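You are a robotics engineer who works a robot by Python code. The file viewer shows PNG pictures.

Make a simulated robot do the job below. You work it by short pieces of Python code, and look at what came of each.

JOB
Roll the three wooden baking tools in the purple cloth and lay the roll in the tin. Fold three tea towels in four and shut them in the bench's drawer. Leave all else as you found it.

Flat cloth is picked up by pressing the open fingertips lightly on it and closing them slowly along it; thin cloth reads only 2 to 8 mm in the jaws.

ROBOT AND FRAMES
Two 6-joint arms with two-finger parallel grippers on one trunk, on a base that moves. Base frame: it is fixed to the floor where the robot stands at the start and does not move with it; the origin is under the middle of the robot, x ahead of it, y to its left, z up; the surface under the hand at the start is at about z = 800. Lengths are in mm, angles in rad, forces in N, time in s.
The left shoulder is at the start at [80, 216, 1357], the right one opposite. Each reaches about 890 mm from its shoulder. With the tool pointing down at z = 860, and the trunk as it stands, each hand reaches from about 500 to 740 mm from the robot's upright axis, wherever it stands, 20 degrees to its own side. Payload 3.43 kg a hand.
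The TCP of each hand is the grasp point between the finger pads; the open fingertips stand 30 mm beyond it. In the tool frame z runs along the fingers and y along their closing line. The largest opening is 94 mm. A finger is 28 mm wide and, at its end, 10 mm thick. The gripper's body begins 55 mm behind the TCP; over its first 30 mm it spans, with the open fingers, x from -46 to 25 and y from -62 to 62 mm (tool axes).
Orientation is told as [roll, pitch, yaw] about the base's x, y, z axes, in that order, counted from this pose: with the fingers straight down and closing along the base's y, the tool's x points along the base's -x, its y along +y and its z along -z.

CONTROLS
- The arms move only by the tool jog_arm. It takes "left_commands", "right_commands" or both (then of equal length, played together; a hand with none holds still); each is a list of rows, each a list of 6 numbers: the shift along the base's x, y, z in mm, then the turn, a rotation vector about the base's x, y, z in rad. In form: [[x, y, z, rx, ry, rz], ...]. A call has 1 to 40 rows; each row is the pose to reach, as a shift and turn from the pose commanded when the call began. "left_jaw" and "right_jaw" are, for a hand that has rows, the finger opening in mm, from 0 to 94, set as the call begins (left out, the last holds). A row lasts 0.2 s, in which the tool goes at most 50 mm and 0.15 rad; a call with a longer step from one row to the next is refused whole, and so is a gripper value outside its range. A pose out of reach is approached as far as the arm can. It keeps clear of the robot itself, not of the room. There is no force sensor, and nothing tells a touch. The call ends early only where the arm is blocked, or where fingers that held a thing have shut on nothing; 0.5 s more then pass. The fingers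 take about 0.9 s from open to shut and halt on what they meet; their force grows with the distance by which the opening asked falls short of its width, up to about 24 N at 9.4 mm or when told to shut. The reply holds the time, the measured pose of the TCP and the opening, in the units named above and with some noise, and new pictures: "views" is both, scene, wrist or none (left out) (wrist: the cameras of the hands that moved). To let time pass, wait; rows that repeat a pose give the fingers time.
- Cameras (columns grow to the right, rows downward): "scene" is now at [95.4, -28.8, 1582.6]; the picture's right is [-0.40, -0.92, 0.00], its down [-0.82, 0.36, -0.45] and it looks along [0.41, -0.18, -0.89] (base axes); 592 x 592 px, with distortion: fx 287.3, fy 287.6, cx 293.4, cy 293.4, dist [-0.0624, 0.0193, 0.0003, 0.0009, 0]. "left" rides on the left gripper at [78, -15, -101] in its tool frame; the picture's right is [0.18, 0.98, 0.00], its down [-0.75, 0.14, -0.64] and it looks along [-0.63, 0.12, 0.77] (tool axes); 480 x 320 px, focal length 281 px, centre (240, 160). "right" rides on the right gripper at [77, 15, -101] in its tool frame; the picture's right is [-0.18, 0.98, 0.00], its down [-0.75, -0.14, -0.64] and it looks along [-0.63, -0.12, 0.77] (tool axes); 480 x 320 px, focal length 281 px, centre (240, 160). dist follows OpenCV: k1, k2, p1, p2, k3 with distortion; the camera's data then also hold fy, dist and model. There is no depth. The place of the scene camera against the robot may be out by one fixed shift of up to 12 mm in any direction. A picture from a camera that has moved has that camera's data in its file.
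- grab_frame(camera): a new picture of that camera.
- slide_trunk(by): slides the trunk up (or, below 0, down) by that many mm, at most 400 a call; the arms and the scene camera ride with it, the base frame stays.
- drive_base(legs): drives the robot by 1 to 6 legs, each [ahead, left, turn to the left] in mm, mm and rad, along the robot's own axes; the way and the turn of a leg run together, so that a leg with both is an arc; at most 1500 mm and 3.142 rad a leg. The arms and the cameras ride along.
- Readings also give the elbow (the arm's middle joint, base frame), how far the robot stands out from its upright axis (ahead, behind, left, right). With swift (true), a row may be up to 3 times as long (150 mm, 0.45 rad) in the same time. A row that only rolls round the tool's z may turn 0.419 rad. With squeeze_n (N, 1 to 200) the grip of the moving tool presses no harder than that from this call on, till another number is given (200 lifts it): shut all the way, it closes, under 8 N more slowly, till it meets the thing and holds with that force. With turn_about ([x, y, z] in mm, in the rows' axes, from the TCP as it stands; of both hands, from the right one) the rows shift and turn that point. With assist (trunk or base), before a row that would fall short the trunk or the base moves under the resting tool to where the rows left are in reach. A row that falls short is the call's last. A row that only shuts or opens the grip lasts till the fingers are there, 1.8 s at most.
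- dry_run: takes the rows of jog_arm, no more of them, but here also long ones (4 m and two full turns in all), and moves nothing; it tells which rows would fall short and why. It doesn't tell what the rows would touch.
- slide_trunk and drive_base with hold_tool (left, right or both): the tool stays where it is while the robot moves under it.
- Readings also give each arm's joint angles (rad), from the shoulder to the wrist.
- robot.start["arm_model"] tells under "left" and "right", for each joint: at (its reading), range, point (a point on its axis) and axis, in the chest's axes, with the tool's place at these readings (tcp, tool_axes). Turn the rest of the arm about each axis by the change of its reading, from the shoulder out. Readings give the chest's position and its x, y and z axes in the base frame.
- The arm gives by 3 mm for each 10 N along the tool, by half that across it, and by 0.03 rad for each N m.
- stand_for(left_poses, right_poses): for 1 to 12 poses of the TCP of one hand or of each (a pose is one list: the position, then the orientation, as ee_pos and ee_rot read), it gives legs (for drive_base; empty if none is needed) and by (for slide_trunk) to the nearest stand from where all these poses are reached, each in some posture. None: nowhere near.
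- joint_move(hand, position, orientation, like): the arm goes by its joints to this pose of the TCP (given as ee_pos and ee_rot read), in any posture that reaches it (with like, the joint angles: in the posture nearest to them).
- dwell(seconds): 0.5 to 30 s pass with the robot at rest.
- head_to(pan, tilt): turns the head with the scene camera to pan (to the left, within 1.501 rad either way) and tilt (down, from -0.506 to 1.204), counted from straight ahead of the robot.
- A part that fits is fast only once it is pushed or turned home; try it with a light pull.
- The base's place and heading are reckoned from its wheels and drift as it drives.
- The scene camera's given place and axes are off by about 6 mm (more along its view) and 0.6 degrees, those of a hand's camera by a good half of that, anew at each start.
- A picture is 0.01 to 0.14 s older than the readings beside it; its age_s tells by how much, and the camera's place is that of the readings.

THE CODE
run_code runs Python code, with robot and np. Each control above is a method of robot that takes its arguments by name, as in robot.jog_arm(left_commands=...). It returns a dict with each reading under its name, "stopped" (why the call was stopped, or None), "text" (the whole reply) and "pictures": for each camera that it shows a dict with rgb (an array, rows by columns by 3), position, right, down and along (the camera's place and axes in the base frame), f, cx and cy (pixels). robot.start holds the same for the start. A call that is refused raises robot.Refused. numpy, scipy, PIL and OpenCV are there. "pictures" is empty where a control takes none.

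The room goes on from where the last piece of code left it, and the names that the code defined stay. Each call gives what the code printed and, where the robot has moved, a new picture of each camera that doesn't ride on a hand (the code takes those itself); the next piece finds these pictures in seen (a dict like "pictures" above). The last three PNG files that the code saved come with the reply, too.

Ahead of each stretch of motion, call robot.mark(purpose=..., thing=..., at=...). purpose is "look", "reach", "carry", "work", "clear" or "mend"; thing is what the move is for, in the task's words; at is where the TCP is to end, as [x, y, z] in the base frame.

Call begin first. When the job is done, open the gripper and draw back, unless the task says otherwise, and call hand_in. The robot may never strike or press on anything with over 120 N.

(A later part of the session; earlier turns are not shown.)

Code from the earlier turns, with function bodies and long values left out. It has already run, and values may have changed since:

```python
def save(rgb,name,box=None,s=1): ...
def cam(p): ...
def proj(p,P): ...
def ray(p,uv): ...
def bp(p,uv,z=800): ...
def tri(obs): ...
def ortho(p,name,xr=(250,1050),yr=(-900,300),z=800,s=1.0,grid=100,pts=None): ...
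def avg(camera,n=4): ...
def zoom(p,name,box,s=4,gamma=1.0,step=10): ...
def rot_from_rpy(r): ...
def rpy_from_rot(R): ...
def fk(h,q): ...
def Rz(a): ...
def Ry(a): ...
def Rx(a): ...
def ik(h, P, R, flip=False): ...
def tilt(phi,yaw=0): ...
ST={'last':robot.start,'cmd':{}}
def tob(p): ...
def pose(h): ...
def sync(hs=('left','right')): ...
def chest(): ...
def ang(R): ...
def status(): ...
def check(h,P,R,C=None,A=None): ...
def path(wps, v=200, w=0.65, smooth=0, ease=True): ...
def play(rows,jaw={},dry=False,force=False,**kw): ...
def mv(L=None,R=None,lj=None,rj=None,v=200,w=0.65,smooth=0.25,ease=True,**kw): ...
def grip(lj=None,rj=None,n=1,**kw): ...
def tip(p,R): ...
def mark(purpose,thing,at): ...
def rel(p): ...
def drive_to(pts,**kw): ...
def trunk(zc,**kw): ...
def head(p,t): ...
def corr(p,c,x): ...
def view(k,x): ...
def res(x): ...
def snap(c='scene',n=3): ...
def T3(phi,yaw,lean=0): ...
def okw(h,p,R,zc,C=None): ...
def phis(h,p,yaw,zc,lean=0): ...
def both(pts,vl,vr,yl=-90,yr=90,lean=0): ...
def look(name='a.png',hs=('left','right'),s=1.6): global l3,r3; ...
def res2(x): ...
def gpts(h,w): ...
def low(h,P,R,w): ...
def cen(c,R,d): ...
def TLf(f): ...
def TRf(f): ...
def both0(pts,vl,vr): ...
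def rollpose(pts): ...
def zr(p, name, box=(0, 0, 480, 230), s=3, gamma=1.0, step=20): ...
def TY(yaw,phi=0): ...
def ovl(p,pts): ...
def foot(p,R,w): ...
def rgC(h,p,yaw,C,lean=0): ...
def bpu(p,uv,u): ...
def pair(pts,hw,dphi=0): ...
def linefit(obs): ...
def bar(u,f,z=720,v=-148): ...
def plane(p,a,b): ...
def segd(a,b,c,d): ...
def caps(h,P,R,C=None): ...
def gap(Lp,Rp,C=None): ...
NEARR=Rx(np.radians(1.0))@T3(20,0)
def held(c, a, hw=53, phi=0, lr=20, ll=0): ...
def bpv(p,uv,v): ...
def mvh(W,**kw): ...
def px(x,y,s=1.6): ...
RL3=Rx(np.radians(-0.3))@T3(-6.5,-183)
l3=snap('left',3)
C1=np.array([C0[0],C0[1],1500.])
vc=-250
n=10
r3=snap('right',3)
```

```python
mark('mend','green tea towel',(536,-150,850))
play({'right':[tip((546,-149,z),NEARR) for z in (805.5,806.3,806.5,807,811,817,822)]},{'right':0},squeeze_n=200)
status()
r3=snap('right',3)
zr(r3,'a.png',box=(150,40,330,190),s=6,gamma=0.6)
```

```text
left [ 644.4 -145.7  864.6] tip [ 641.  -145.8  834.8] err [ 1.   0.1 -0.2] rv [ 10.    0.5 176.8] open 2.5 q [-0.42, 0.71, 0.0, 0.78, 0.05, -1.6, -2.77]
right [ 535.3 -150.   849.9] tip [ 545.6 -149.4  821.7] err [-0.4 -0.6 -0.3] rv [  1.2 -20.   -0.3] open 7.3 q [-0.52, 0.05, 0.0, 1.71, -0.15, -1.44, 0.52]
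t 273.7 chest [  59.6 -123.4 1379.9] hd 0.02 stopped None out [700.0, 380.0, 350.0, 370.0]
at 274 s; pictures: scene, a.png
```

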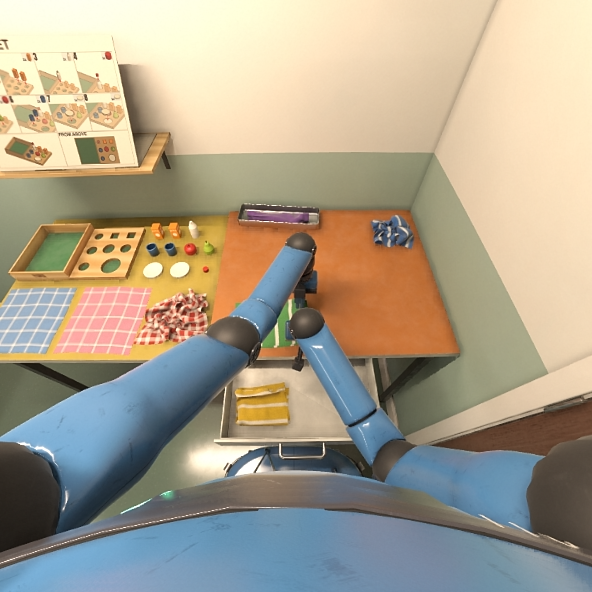

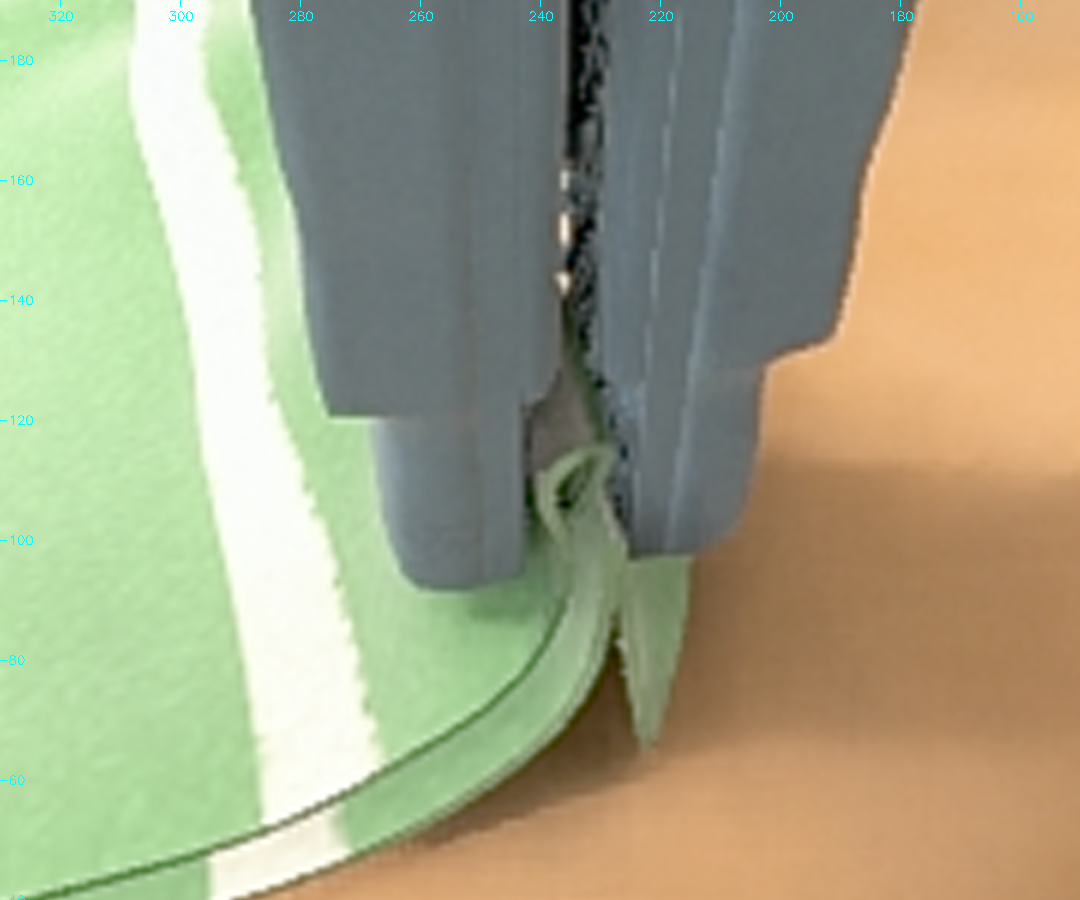

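```python
hw=49
seq=[held((575,-142,1003),22,hw=hw,phi=4,ll=5),held((520,-180,1024),60,hw=hw,phi=7,lr=17,ll=4),held((462,vc,1022),90,hw=hw,phi=9,lr=14,ll=4)]
print([gap(*w,C1*[1,1,1]) for w in seq])
mark('carry','green tea towel',(458,vc,1052))
mv([tip((641,-146,838),RL3)],[tip((543,-149,843),NEARR)],v=100)
trunk(1500)
rows=path({'left':[w[0] for w in seq],'right':[w[1] for w in seq]},160,0.6,0.25)
print(min(gap(a,b) for a,b in zip(rows['left'],rows['right'])))
play(rows)
status()
look('a.png')
s=snap('scene',3)
zoom(s,'b.png',(220,300,400,470),s=5)
```

```text
[(37, 'blk', 'blk'), (30, 'blk', 'blk'), (25, 'blk', 'blk')]
(15, 'fore', 'wrist')
left [ 456.2 -199.  1051.4] tip [ 461.  -201.  1021.9] err [-1.1 -0.1 -0.2] rv [  4.3 -10.2 -90.1] open 2.5 q [-0.78, 0.16, 0.0, 1.86, -0.07, -1.86, -0.83]
right [ 456.3 -306.2 1053.8] tip [ 461.  -298.9 1025.1] err [-0.7  0.1  0.3] rv [  3.9 -18.2  90.1] open 3.9 q [0.06, -0.14, 0.0, 2.19, 0.27, -1.9, -1.54]
t 280.6 chest [  59.5 -123.4 1499.1] hd 0.02 stopped None out [440.0, 380.0, 350.0, 370.0]
at 282 s; pictures: scene, a.png, b.png
```

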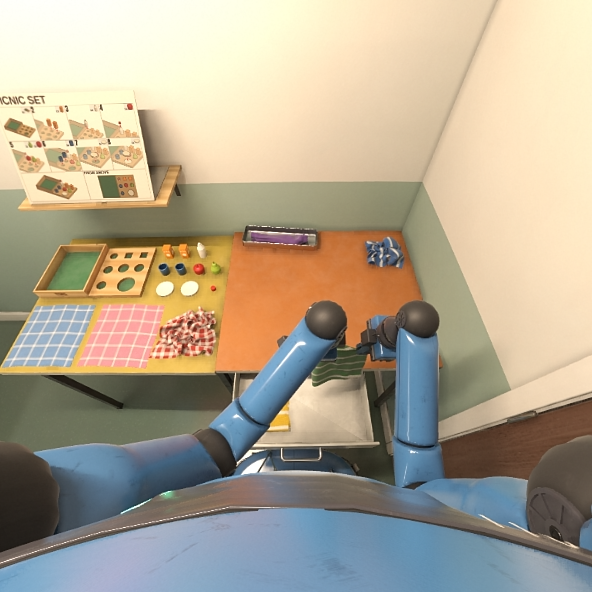

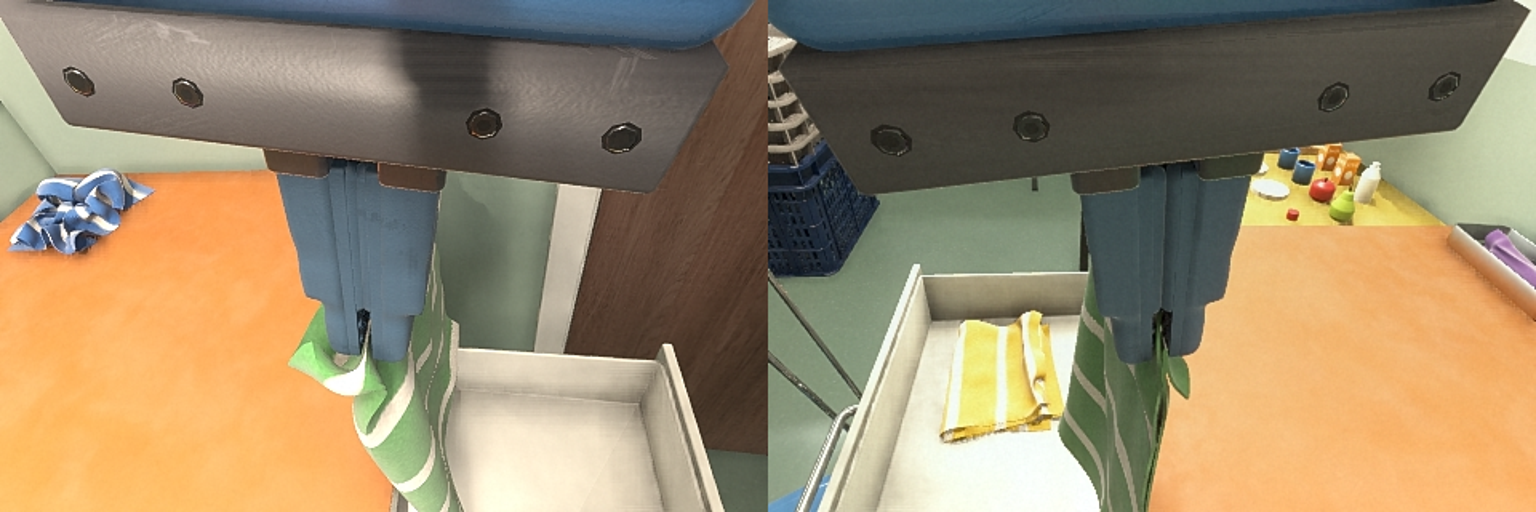

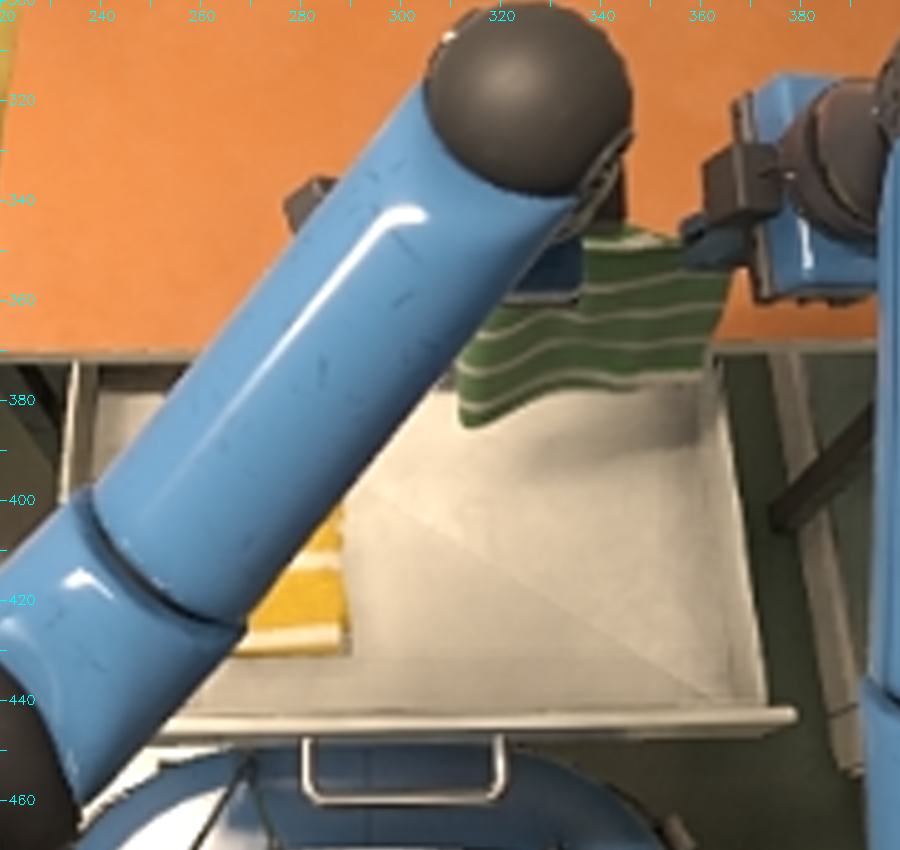

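```python
print(bp(s,np.array([[312,384],[316,385.5],[325,380],[336,377],[348,378],[360,376]]),815).round())
mark('carry','green tea towel',(446,vc,948))
mvh([held((450,vc,1000),86,hw=52,phi=4,lr=14,ll=4)],v=80)
trunk(1420)
status()
look('a.png')
s=snap('scene',3)
zoom(s,'b.png',(240,300,420,470),s=5)
```

```text
[[ 437. -183.  815.]
 [ 432. -195.  815.]
 [ 449. -225.  815.]
 [ 459. -260.  815.]
 [ 455. -298.  815.]
 [ 461. -337.  815.]]
left [ 451.7 -196.5  952. ] tip [ 453.7 -198.6  922.1] err [0. 0. 0.] rv [  0.1  -6.2 -94. ] open 2.5 q [-0.74, 0.17, 0.0, 1.79, 0.01, -1.86, -0.9]
right [ 443.5 -309.1  953.7] tip [ 446.1 -301.7  924.7] err [0. 0. 0.] rv [  7.6 -14.8  86.1] open 3.9 q [0.07, -0.15, 0.0, 2.14, 0.27, -1.9, -1.48]
t 285.1 chest [  59.9 -123.6 1420.6] hd 0.02 stopped None out [440.0, 380.0, 350.0, 370.0]
at 285 s; pictures: scene, a.png, b.png
```

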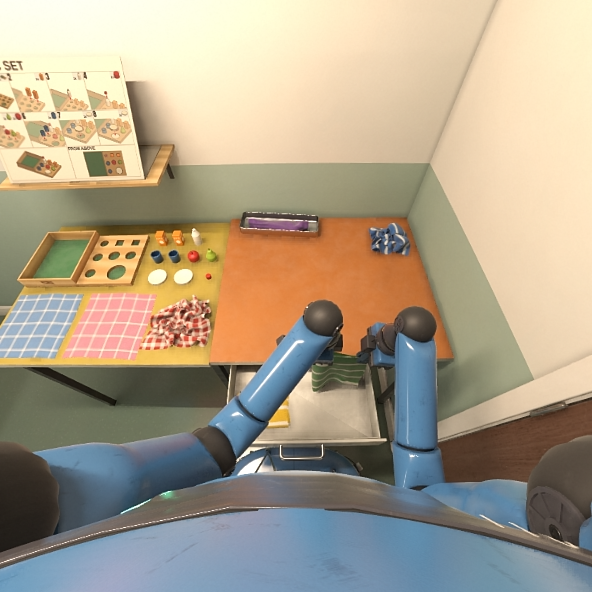

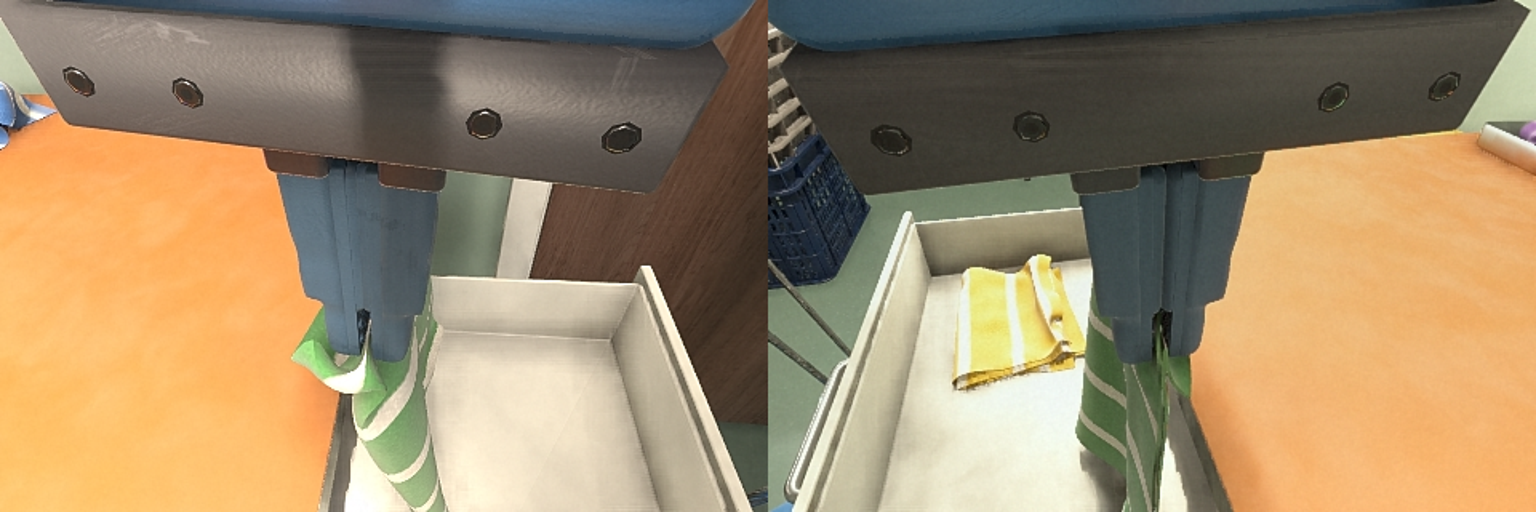

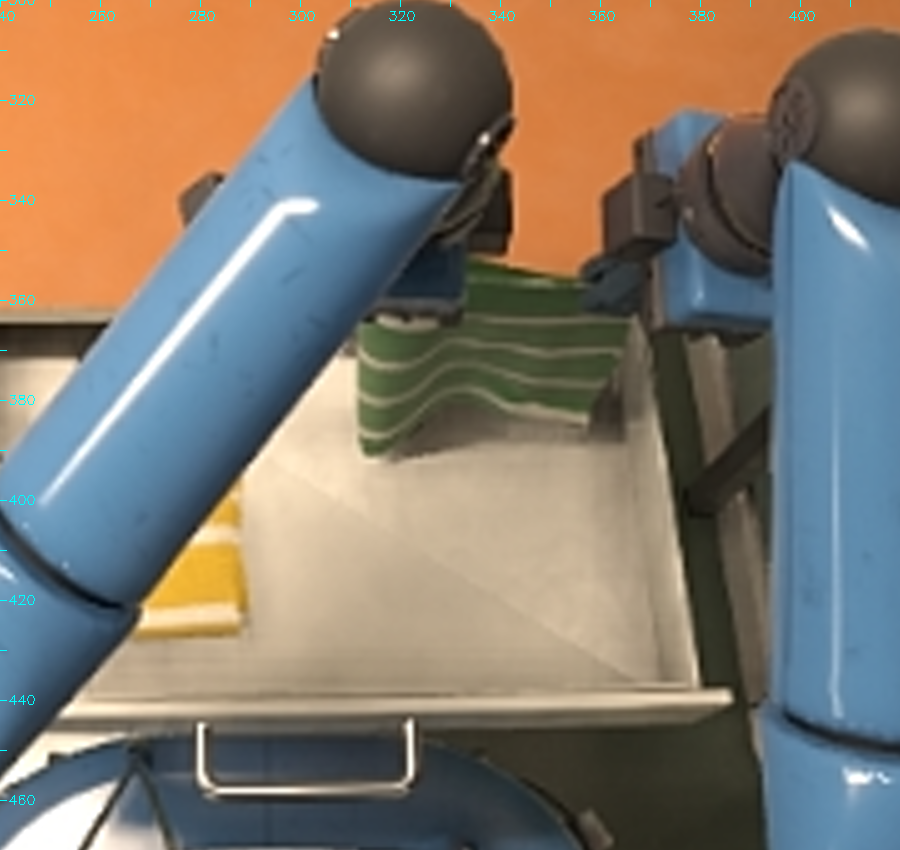

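```python
zr(l3,'a.png',box=(160,0,320,180),s=5,gamma=0.8)
zr(r3,'b.png',box=(180,0,340,180),s=5,gamma=0.8)
for z in (700,715,730):
    print(z,bp(s,np.array([[312,390],[315,391.5],[323,385],[333,378],[345,382],[357.5,384.5]]),z)[:,:2].round().tolist())
    print('  r',bp(r3,np.array([px(1077,435),px(1085,447),px(1120,470)]),z)[:,:2].round().tolist(),' l',bp(l3,np.array([px(428,388)]),z)[:,:2].round().tolist())
```

```text
700 [[428.0, -185.0], [423.0, -194.0], [444.0, -221.0], [467.0, -256.0], [453.0, -294.0], [444.0, -334.0]]
  r [[419.0, -184.0], [424.0, -197.0], [448.0, -222.0]]  l [[437.0, -294.0]]
715 [[424.0, -184.0], [419.0, -193.0], [440.0, -220.0], [462.0, -253.0], [449.0, -291.0], [440.0, -331.0]]
  r [[419.0, -195.0], [424.0, -206.0], [446.0, -230.0]]  l [[437.0, -286.0]]
730 [[420.0, -183.0], [415.0, -192.0], [435.0, -218.0], [458.0, -251.0], [444.0, -289.0], [436.0, -327.0]]
  r [[419.0, -205.0], [423.0, -216.0], [445.0, -239.0]]  l [[437.0, -278.0]]
at 285 s; pictures: a.png, b.png
```

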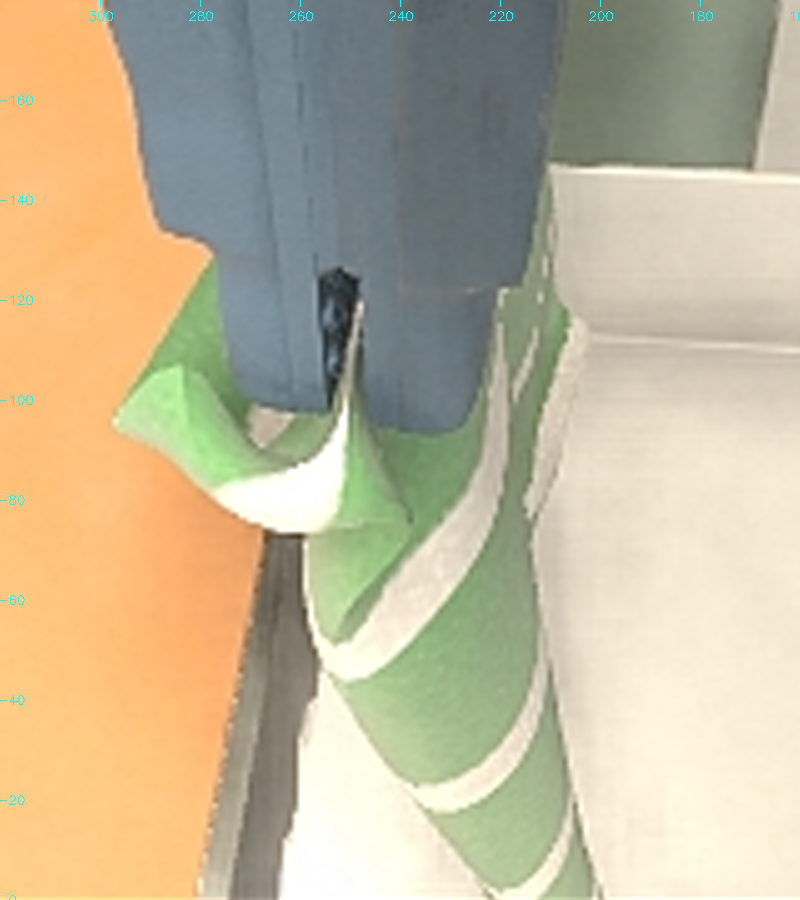

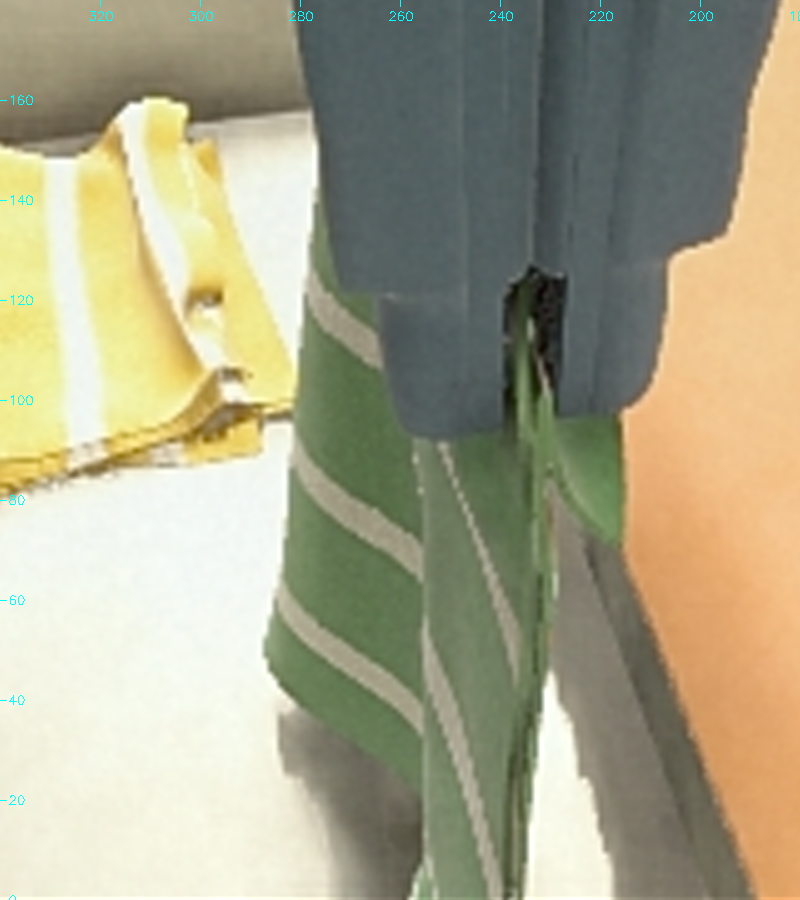

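```python
mark('work','green tea towel',(307,vc,810))
K=dict(hw=52,lr=14,ll=4)
mvh([held((432,vc,908),85,phi=2,**K),held((398,vc,870),85,phi=0,**K),held((352,vc,824),87,phi=-4,**K),held((303,vc,780),89,phi=-8,**K)],v=120)
status()
look('a.png')
s=snap('scene',3)
ortho(s,'b.png',xr=(240,520),yr=(-400,100),z=697,s=2.2,grid=50)
ortho(l3,'c.png',xr=(270,490),yr=(-370,-130),z=697,s=3.5,grid=20)
```

```text
left [ 307.3 -195.3  808.8] tip [ 303.2 -197.6  779.2] err [-0.8  0.6 -0.7] rv [ -9.7   2.8 -90.5] open 2.5 q [-0.95, -0.05, 0.0, 1.59, 0.16, -1.57, -0.64]
right [ 305.6 -309.2  811.2] tip [ 301.7 -301.9  782.4] err [-0.8  0.  -0.5] rv [16.9 -4.9 87.5] open 3.9 q [0.1, -0.44, 0.0, 1.91, 0.23, -1.63, -1.64]
t 287.8 chest [  59.4 -123.4 1420.6] hd 0.02 stopped None out [340.0, 380.0, 350.0, 370.0]
at 288 s; pictures: scene, a.png, b.png, c.png
```

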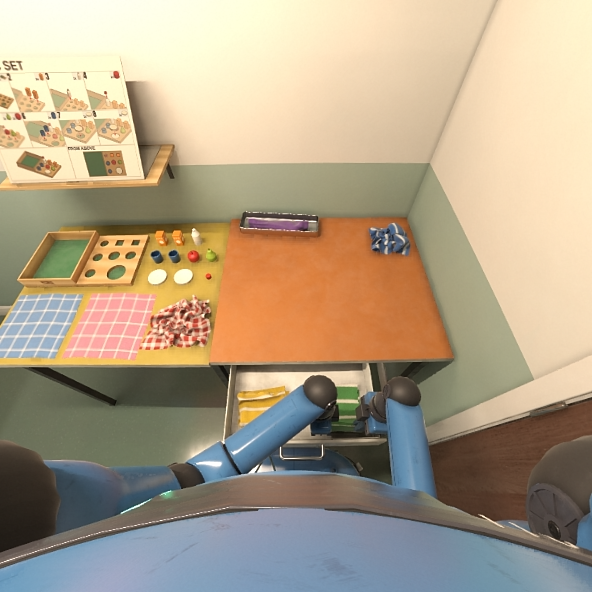

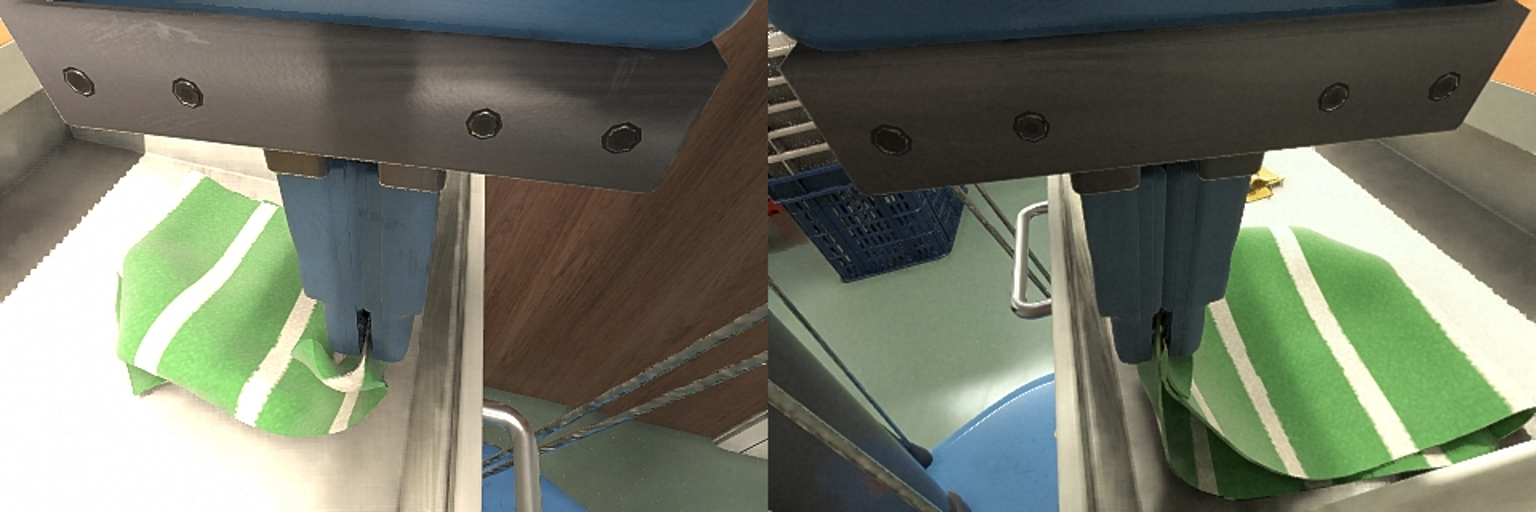

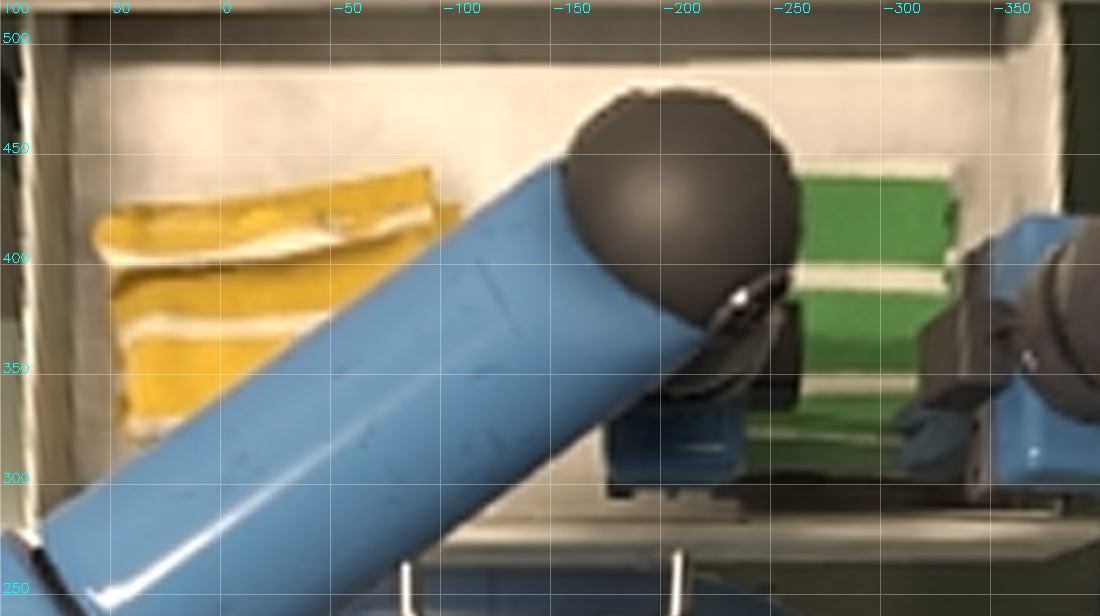

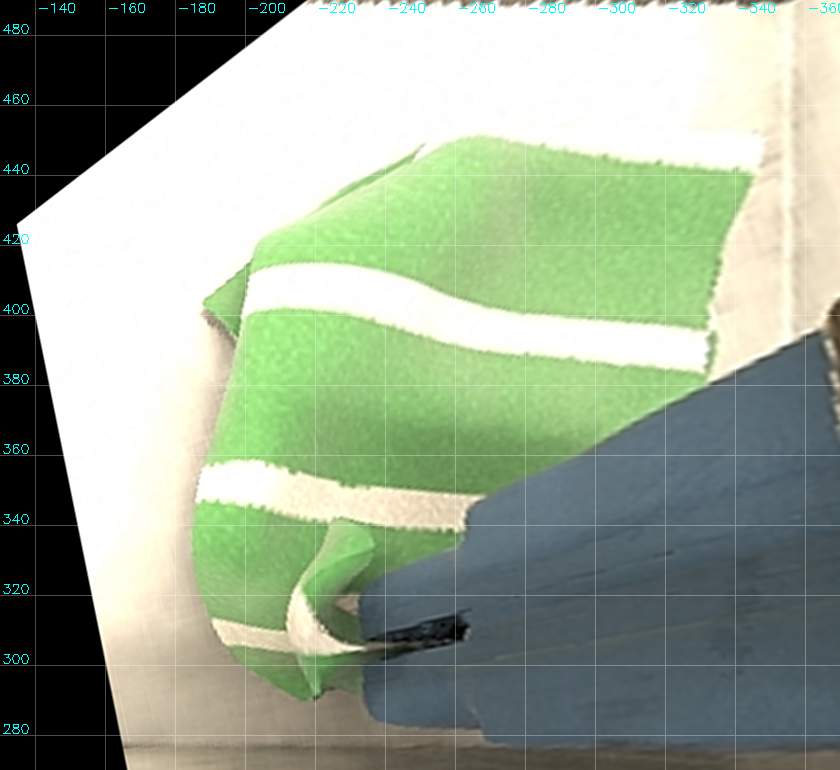

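```python
mark('mend','green tea towel',(301,vc,862))
mvh([held((297,vc+4,832),92,phi=-8,**K)],v=90)
status()
look('a.png')
s=snap('scene',3)
ortho(r3,'b.png',xr=(270,490),yr=(-370,-130),z=697,s=3.5,grid=20)
ortho(l3,'c.png',xr=(270,490),yr=(-370,-130),z=697,s=3.5,grid=20)
```

```text
left [ 298.7 -192.1  861.2] tip [ 294.6 -194.2  831.6] err [-0.6 -0.2 -0.7] rv [ -9.4   3.3 -87.7] open 2.5 q [-0.96, -0.08, 0.0, 1.79, 0.16, -1.73, -0.55]
right [ 303.2 -305.7  862.4] tip [ 298.8 -298.5  833.6] err [-0.3 -0.5 -0.9] rv [17.6 -4.2 90.2] open 3.9 q [0.08, -0.45, 0.0, 2.08, 0.23, -1.79, -1.63]
t 289.5 chest [  59.6 -123.5 1420.6] hd 0.02 stopped None out [330.0, 380.0, 350.0, 370.0]
at 289 s; pictures: scene, a.png, b.png, c.png
```

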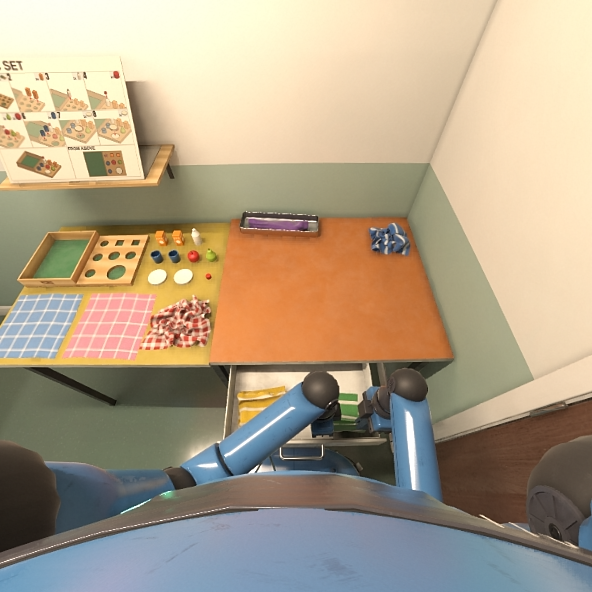

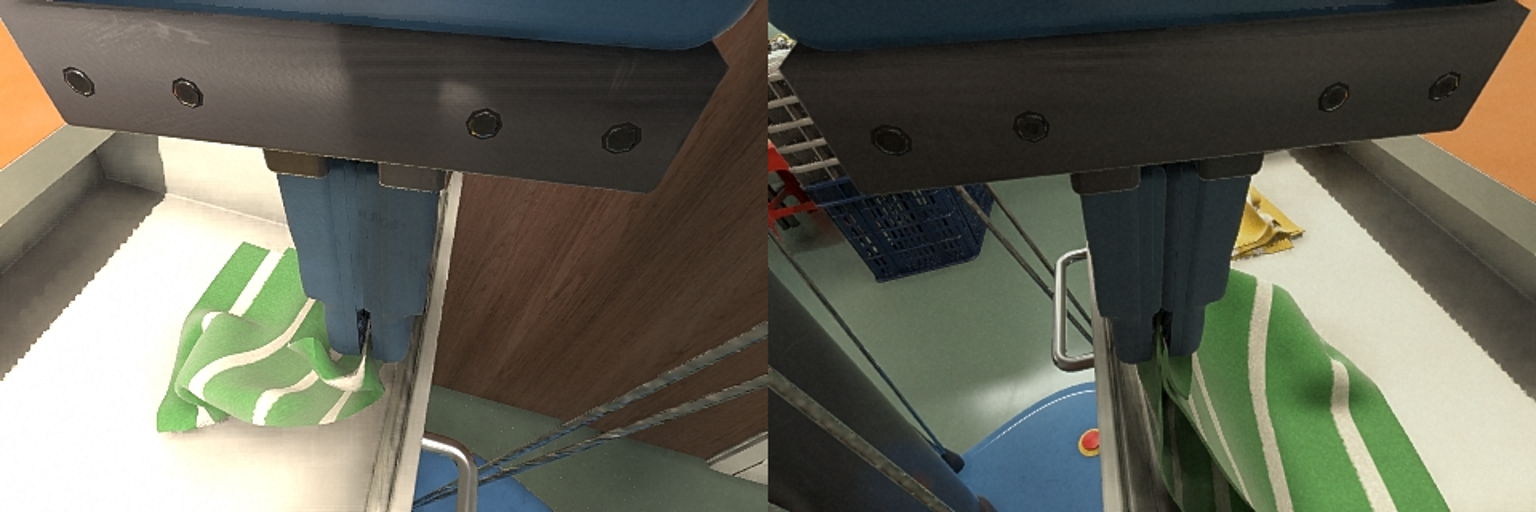

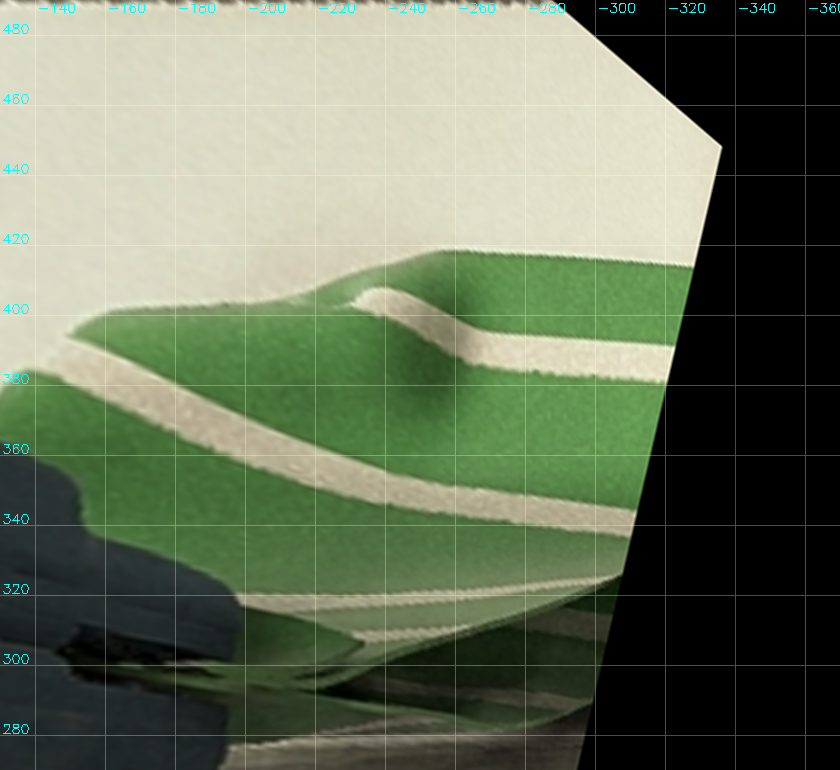

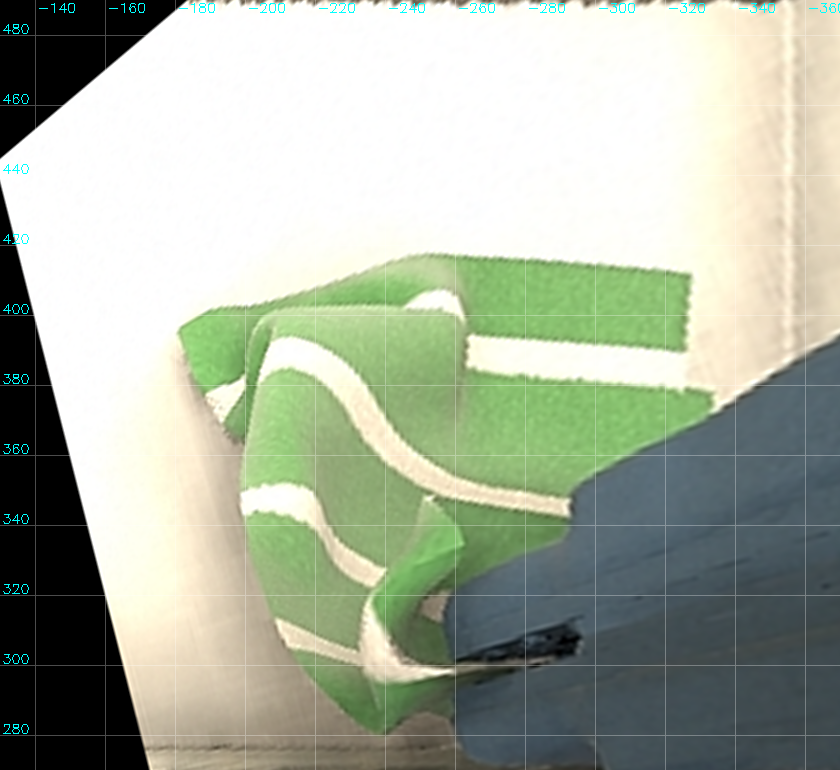

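```python
mark('mend','green tea towel',(462,vc,958))
vc=-246
mvh([held((303,vc,885),91,phi=0,**K),held((335,vc,936),88,phi=6,**K),held((415,vc,940),84,phi=7,**K),held((464,vc,930),80,phi=6,**K)],v=140)
status()
look('a.png')
s=snap('scene',3)
zoom(s,'b.png',(240,300,420,470),s=5)
```

```text
left [ 470.  -192.2  960.1] tip [ 472.8 -194.2  930.3] err [-0.2  0.6 -0.6] rv [   1.9   -7.4 -100.2] open 2.5 q [-0.72, 0.19, 0.0, 1.78, -0.01, -1.86, -1.04]
right [ 450.4 -304.2  960.2] tip [ 454.6 -297.2  931.3] err [-0.   0.2 -0.5] rv [  5.4 -16.3  79.9] open 3.9 q [0.04, -0.16, 0.0, 2.17, 0.25, -1.86, -1.36]
t 292.2 chest [  59.2 -123.3 1420.6] hd 0.02 stopped None out [460.0, 380.0, 350.0, 370.0]
at 294 s; pictures: scene, a.png, b.png
```

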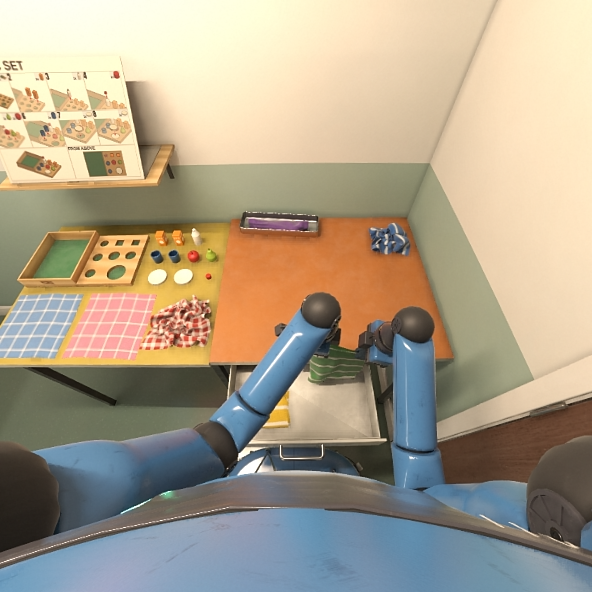

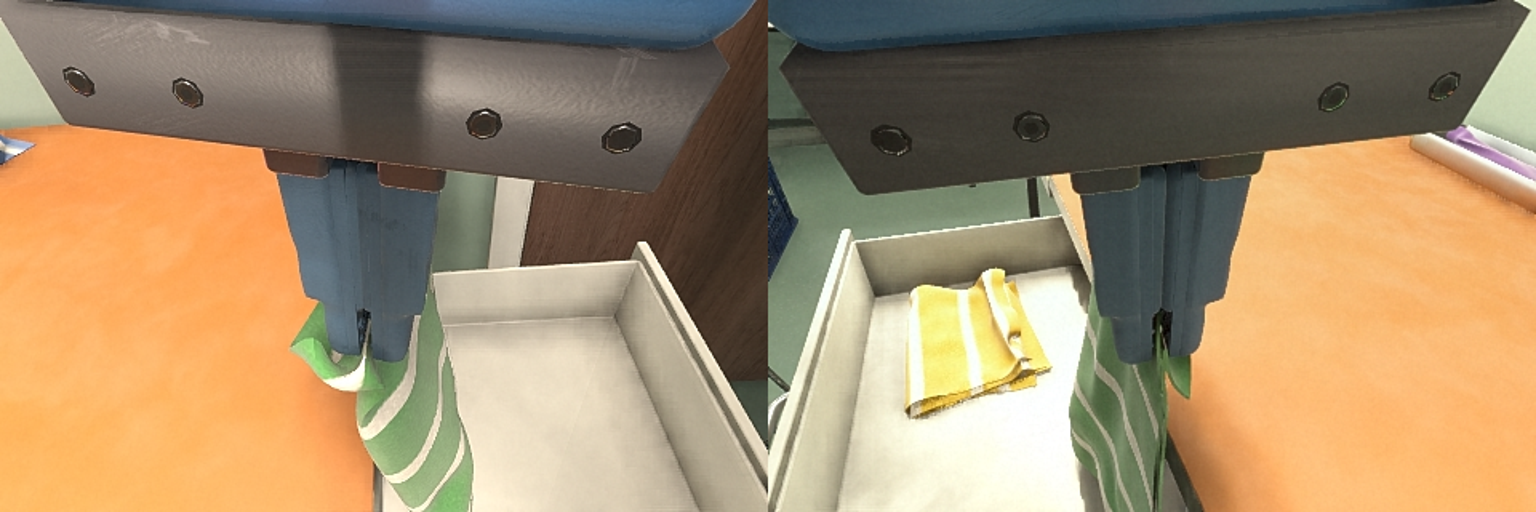

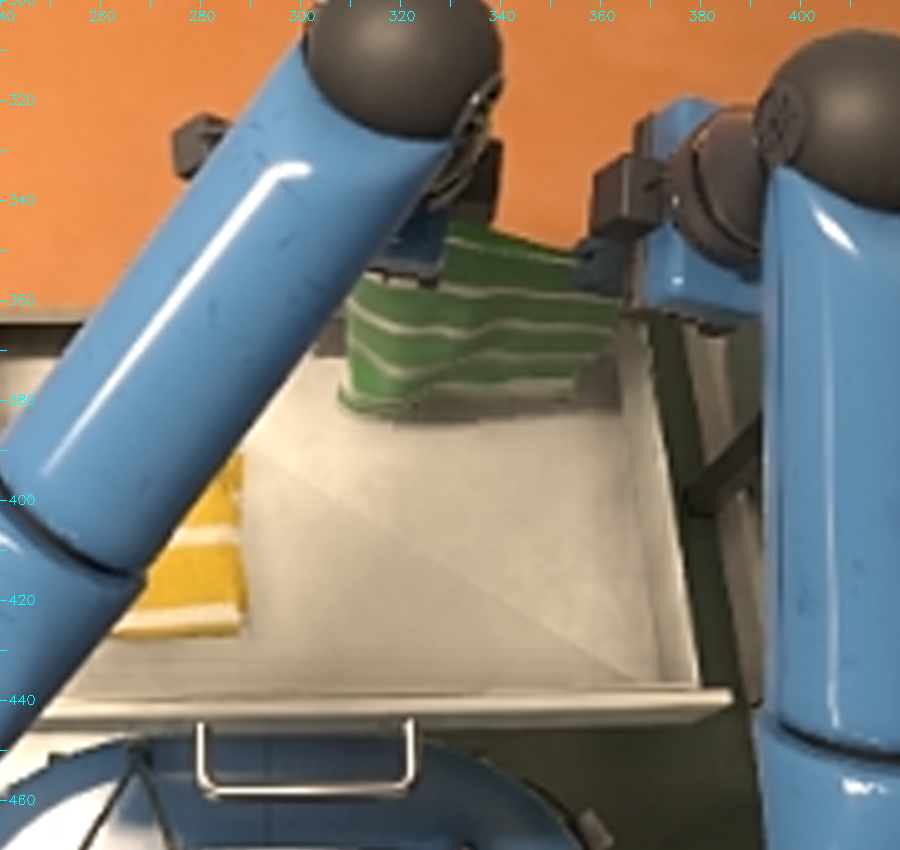

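```python
mark('work','green tea towel',(302,vc,822))
mvh([held((428,vc,914),82,phi=4,**K),held((386,vc,890),85,phi=2,**K),held((344,vc,857),88,phi=-2,**K),held((302,vc,820),90,phi=-7,**K),held((298,vc,792),90,phi=-8,**K)],v=[230,230,200,160,100],smooth=0.1)
status()
look('a.png')
s=snap('scene',3)
ortho(r3,'b.png',xr=(270,490),yr=(-370,-130),z=697,s=3.5,grid=20)
ortho(l3,'c.png',xr=(270,490),yr=(-370,-130),z=697,s=3.5,grid=20)
```

```text
left [ 301.4 -191.6  821.2] tip [ 297.3 -193.6  791.5] err [-0.8  0.3 -0.4] rv [ -9.2   3.2 -89.4] open 2.5 q [-0.96, -0.07, 0.0, 1.65, 0.15, -1.61, -0.6]
right [ 302.3 -305.3  822.2] tip [ 298.2 -298.2  793.3] err [-0.2 -0.1 -1.4] rv [17.  -4.4 88.2] open 3.9 q [0.08, -0.45, 0.0, 1.95, 0.23, -1.66, -1.62]
t 295.6 chest [  59.4 -123.5 1420.6] hd 0.02 stopped None out [330.0, 380.0, 350.0, 370.0]
at 296 s; pictures: scene, a.png, b.png, c.png
```

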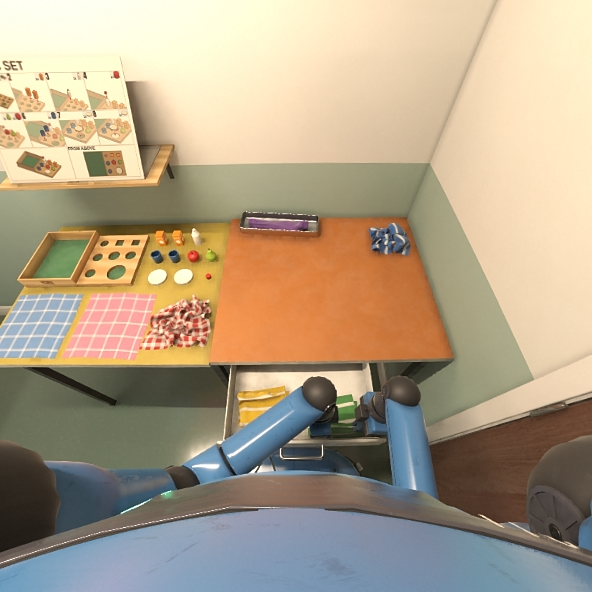

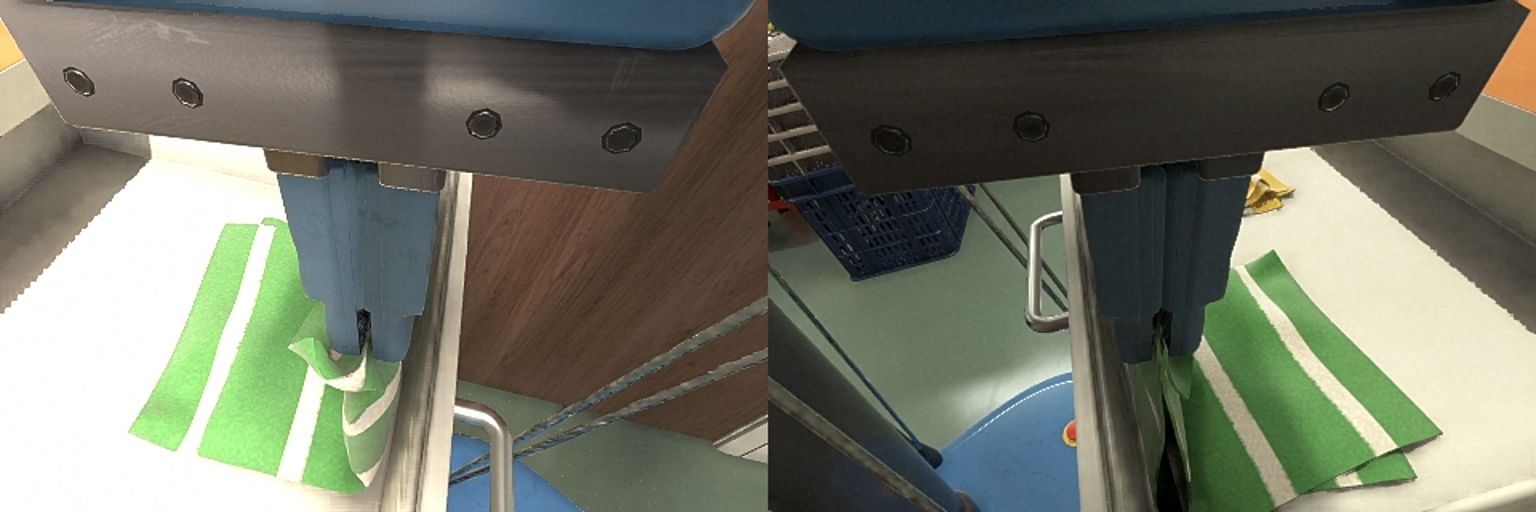

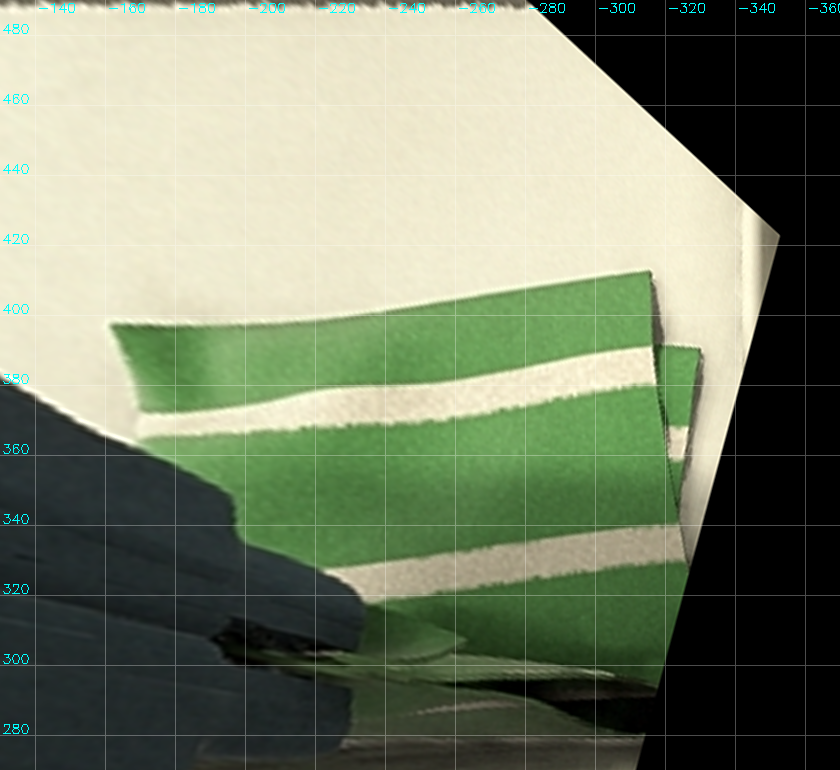

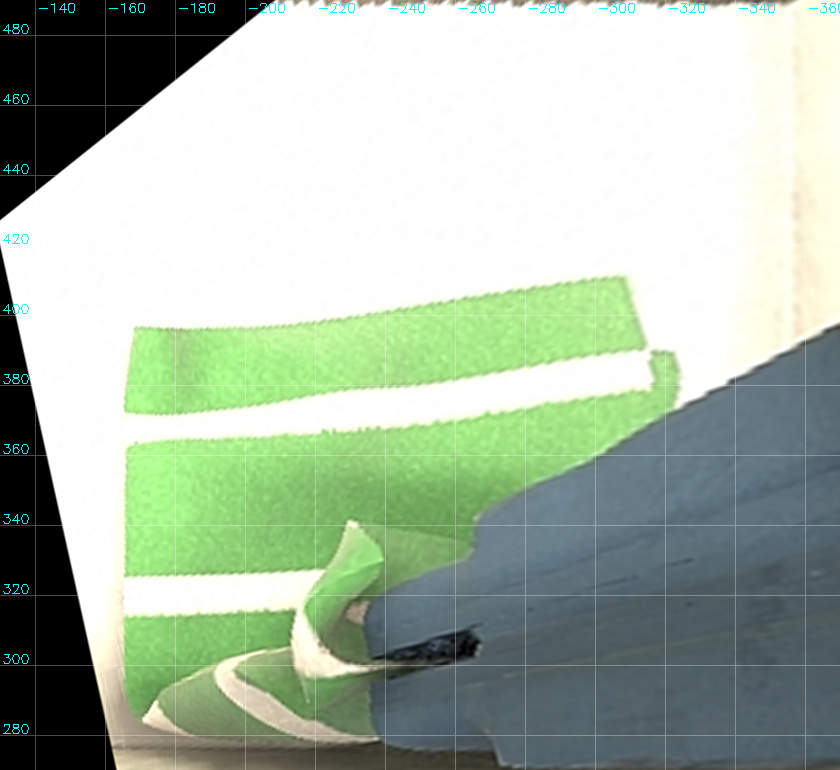

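```python
mark('work','green tea towel',(376,-245,742))
mvh([held((320,-246,772),91,phi=-8,**K),held((348,-245,745),93,phi=-8,**K),held((372,-245,720),94,phi=-8,**K),held((374,-245,712),94,phi=-8,**K)],v=[100,100,100,50])
status()
look('a.png')
```

```text
left [ 374.2 -190.4  741.6] tip [ 370.2 -192.6  712. ] err [-0.2  0.7 -0.6] rv [ -9.2   3.1 -85.6] open 2.5 q [-0.8, 0.12, 0.0, 1.18, 0.15, -1.35, -0.74]
right [ 382.  -304.1  742.5] tip [ 377.4 -296.9  713.7] err [-0.5  0.  -0.5] rv [17.9 -4.5 92. ] open 3.9 q [0.05, -0.17, 0.0, 1.48, 0.23, -1.48, -1.71]
t 297.7 chest [  59.2 -123.4 1420.6] hd 0.02 stopped None out [400.0, 380.0, 350.0, 370.0]
at 298 s; pictures: scene, a.png
```

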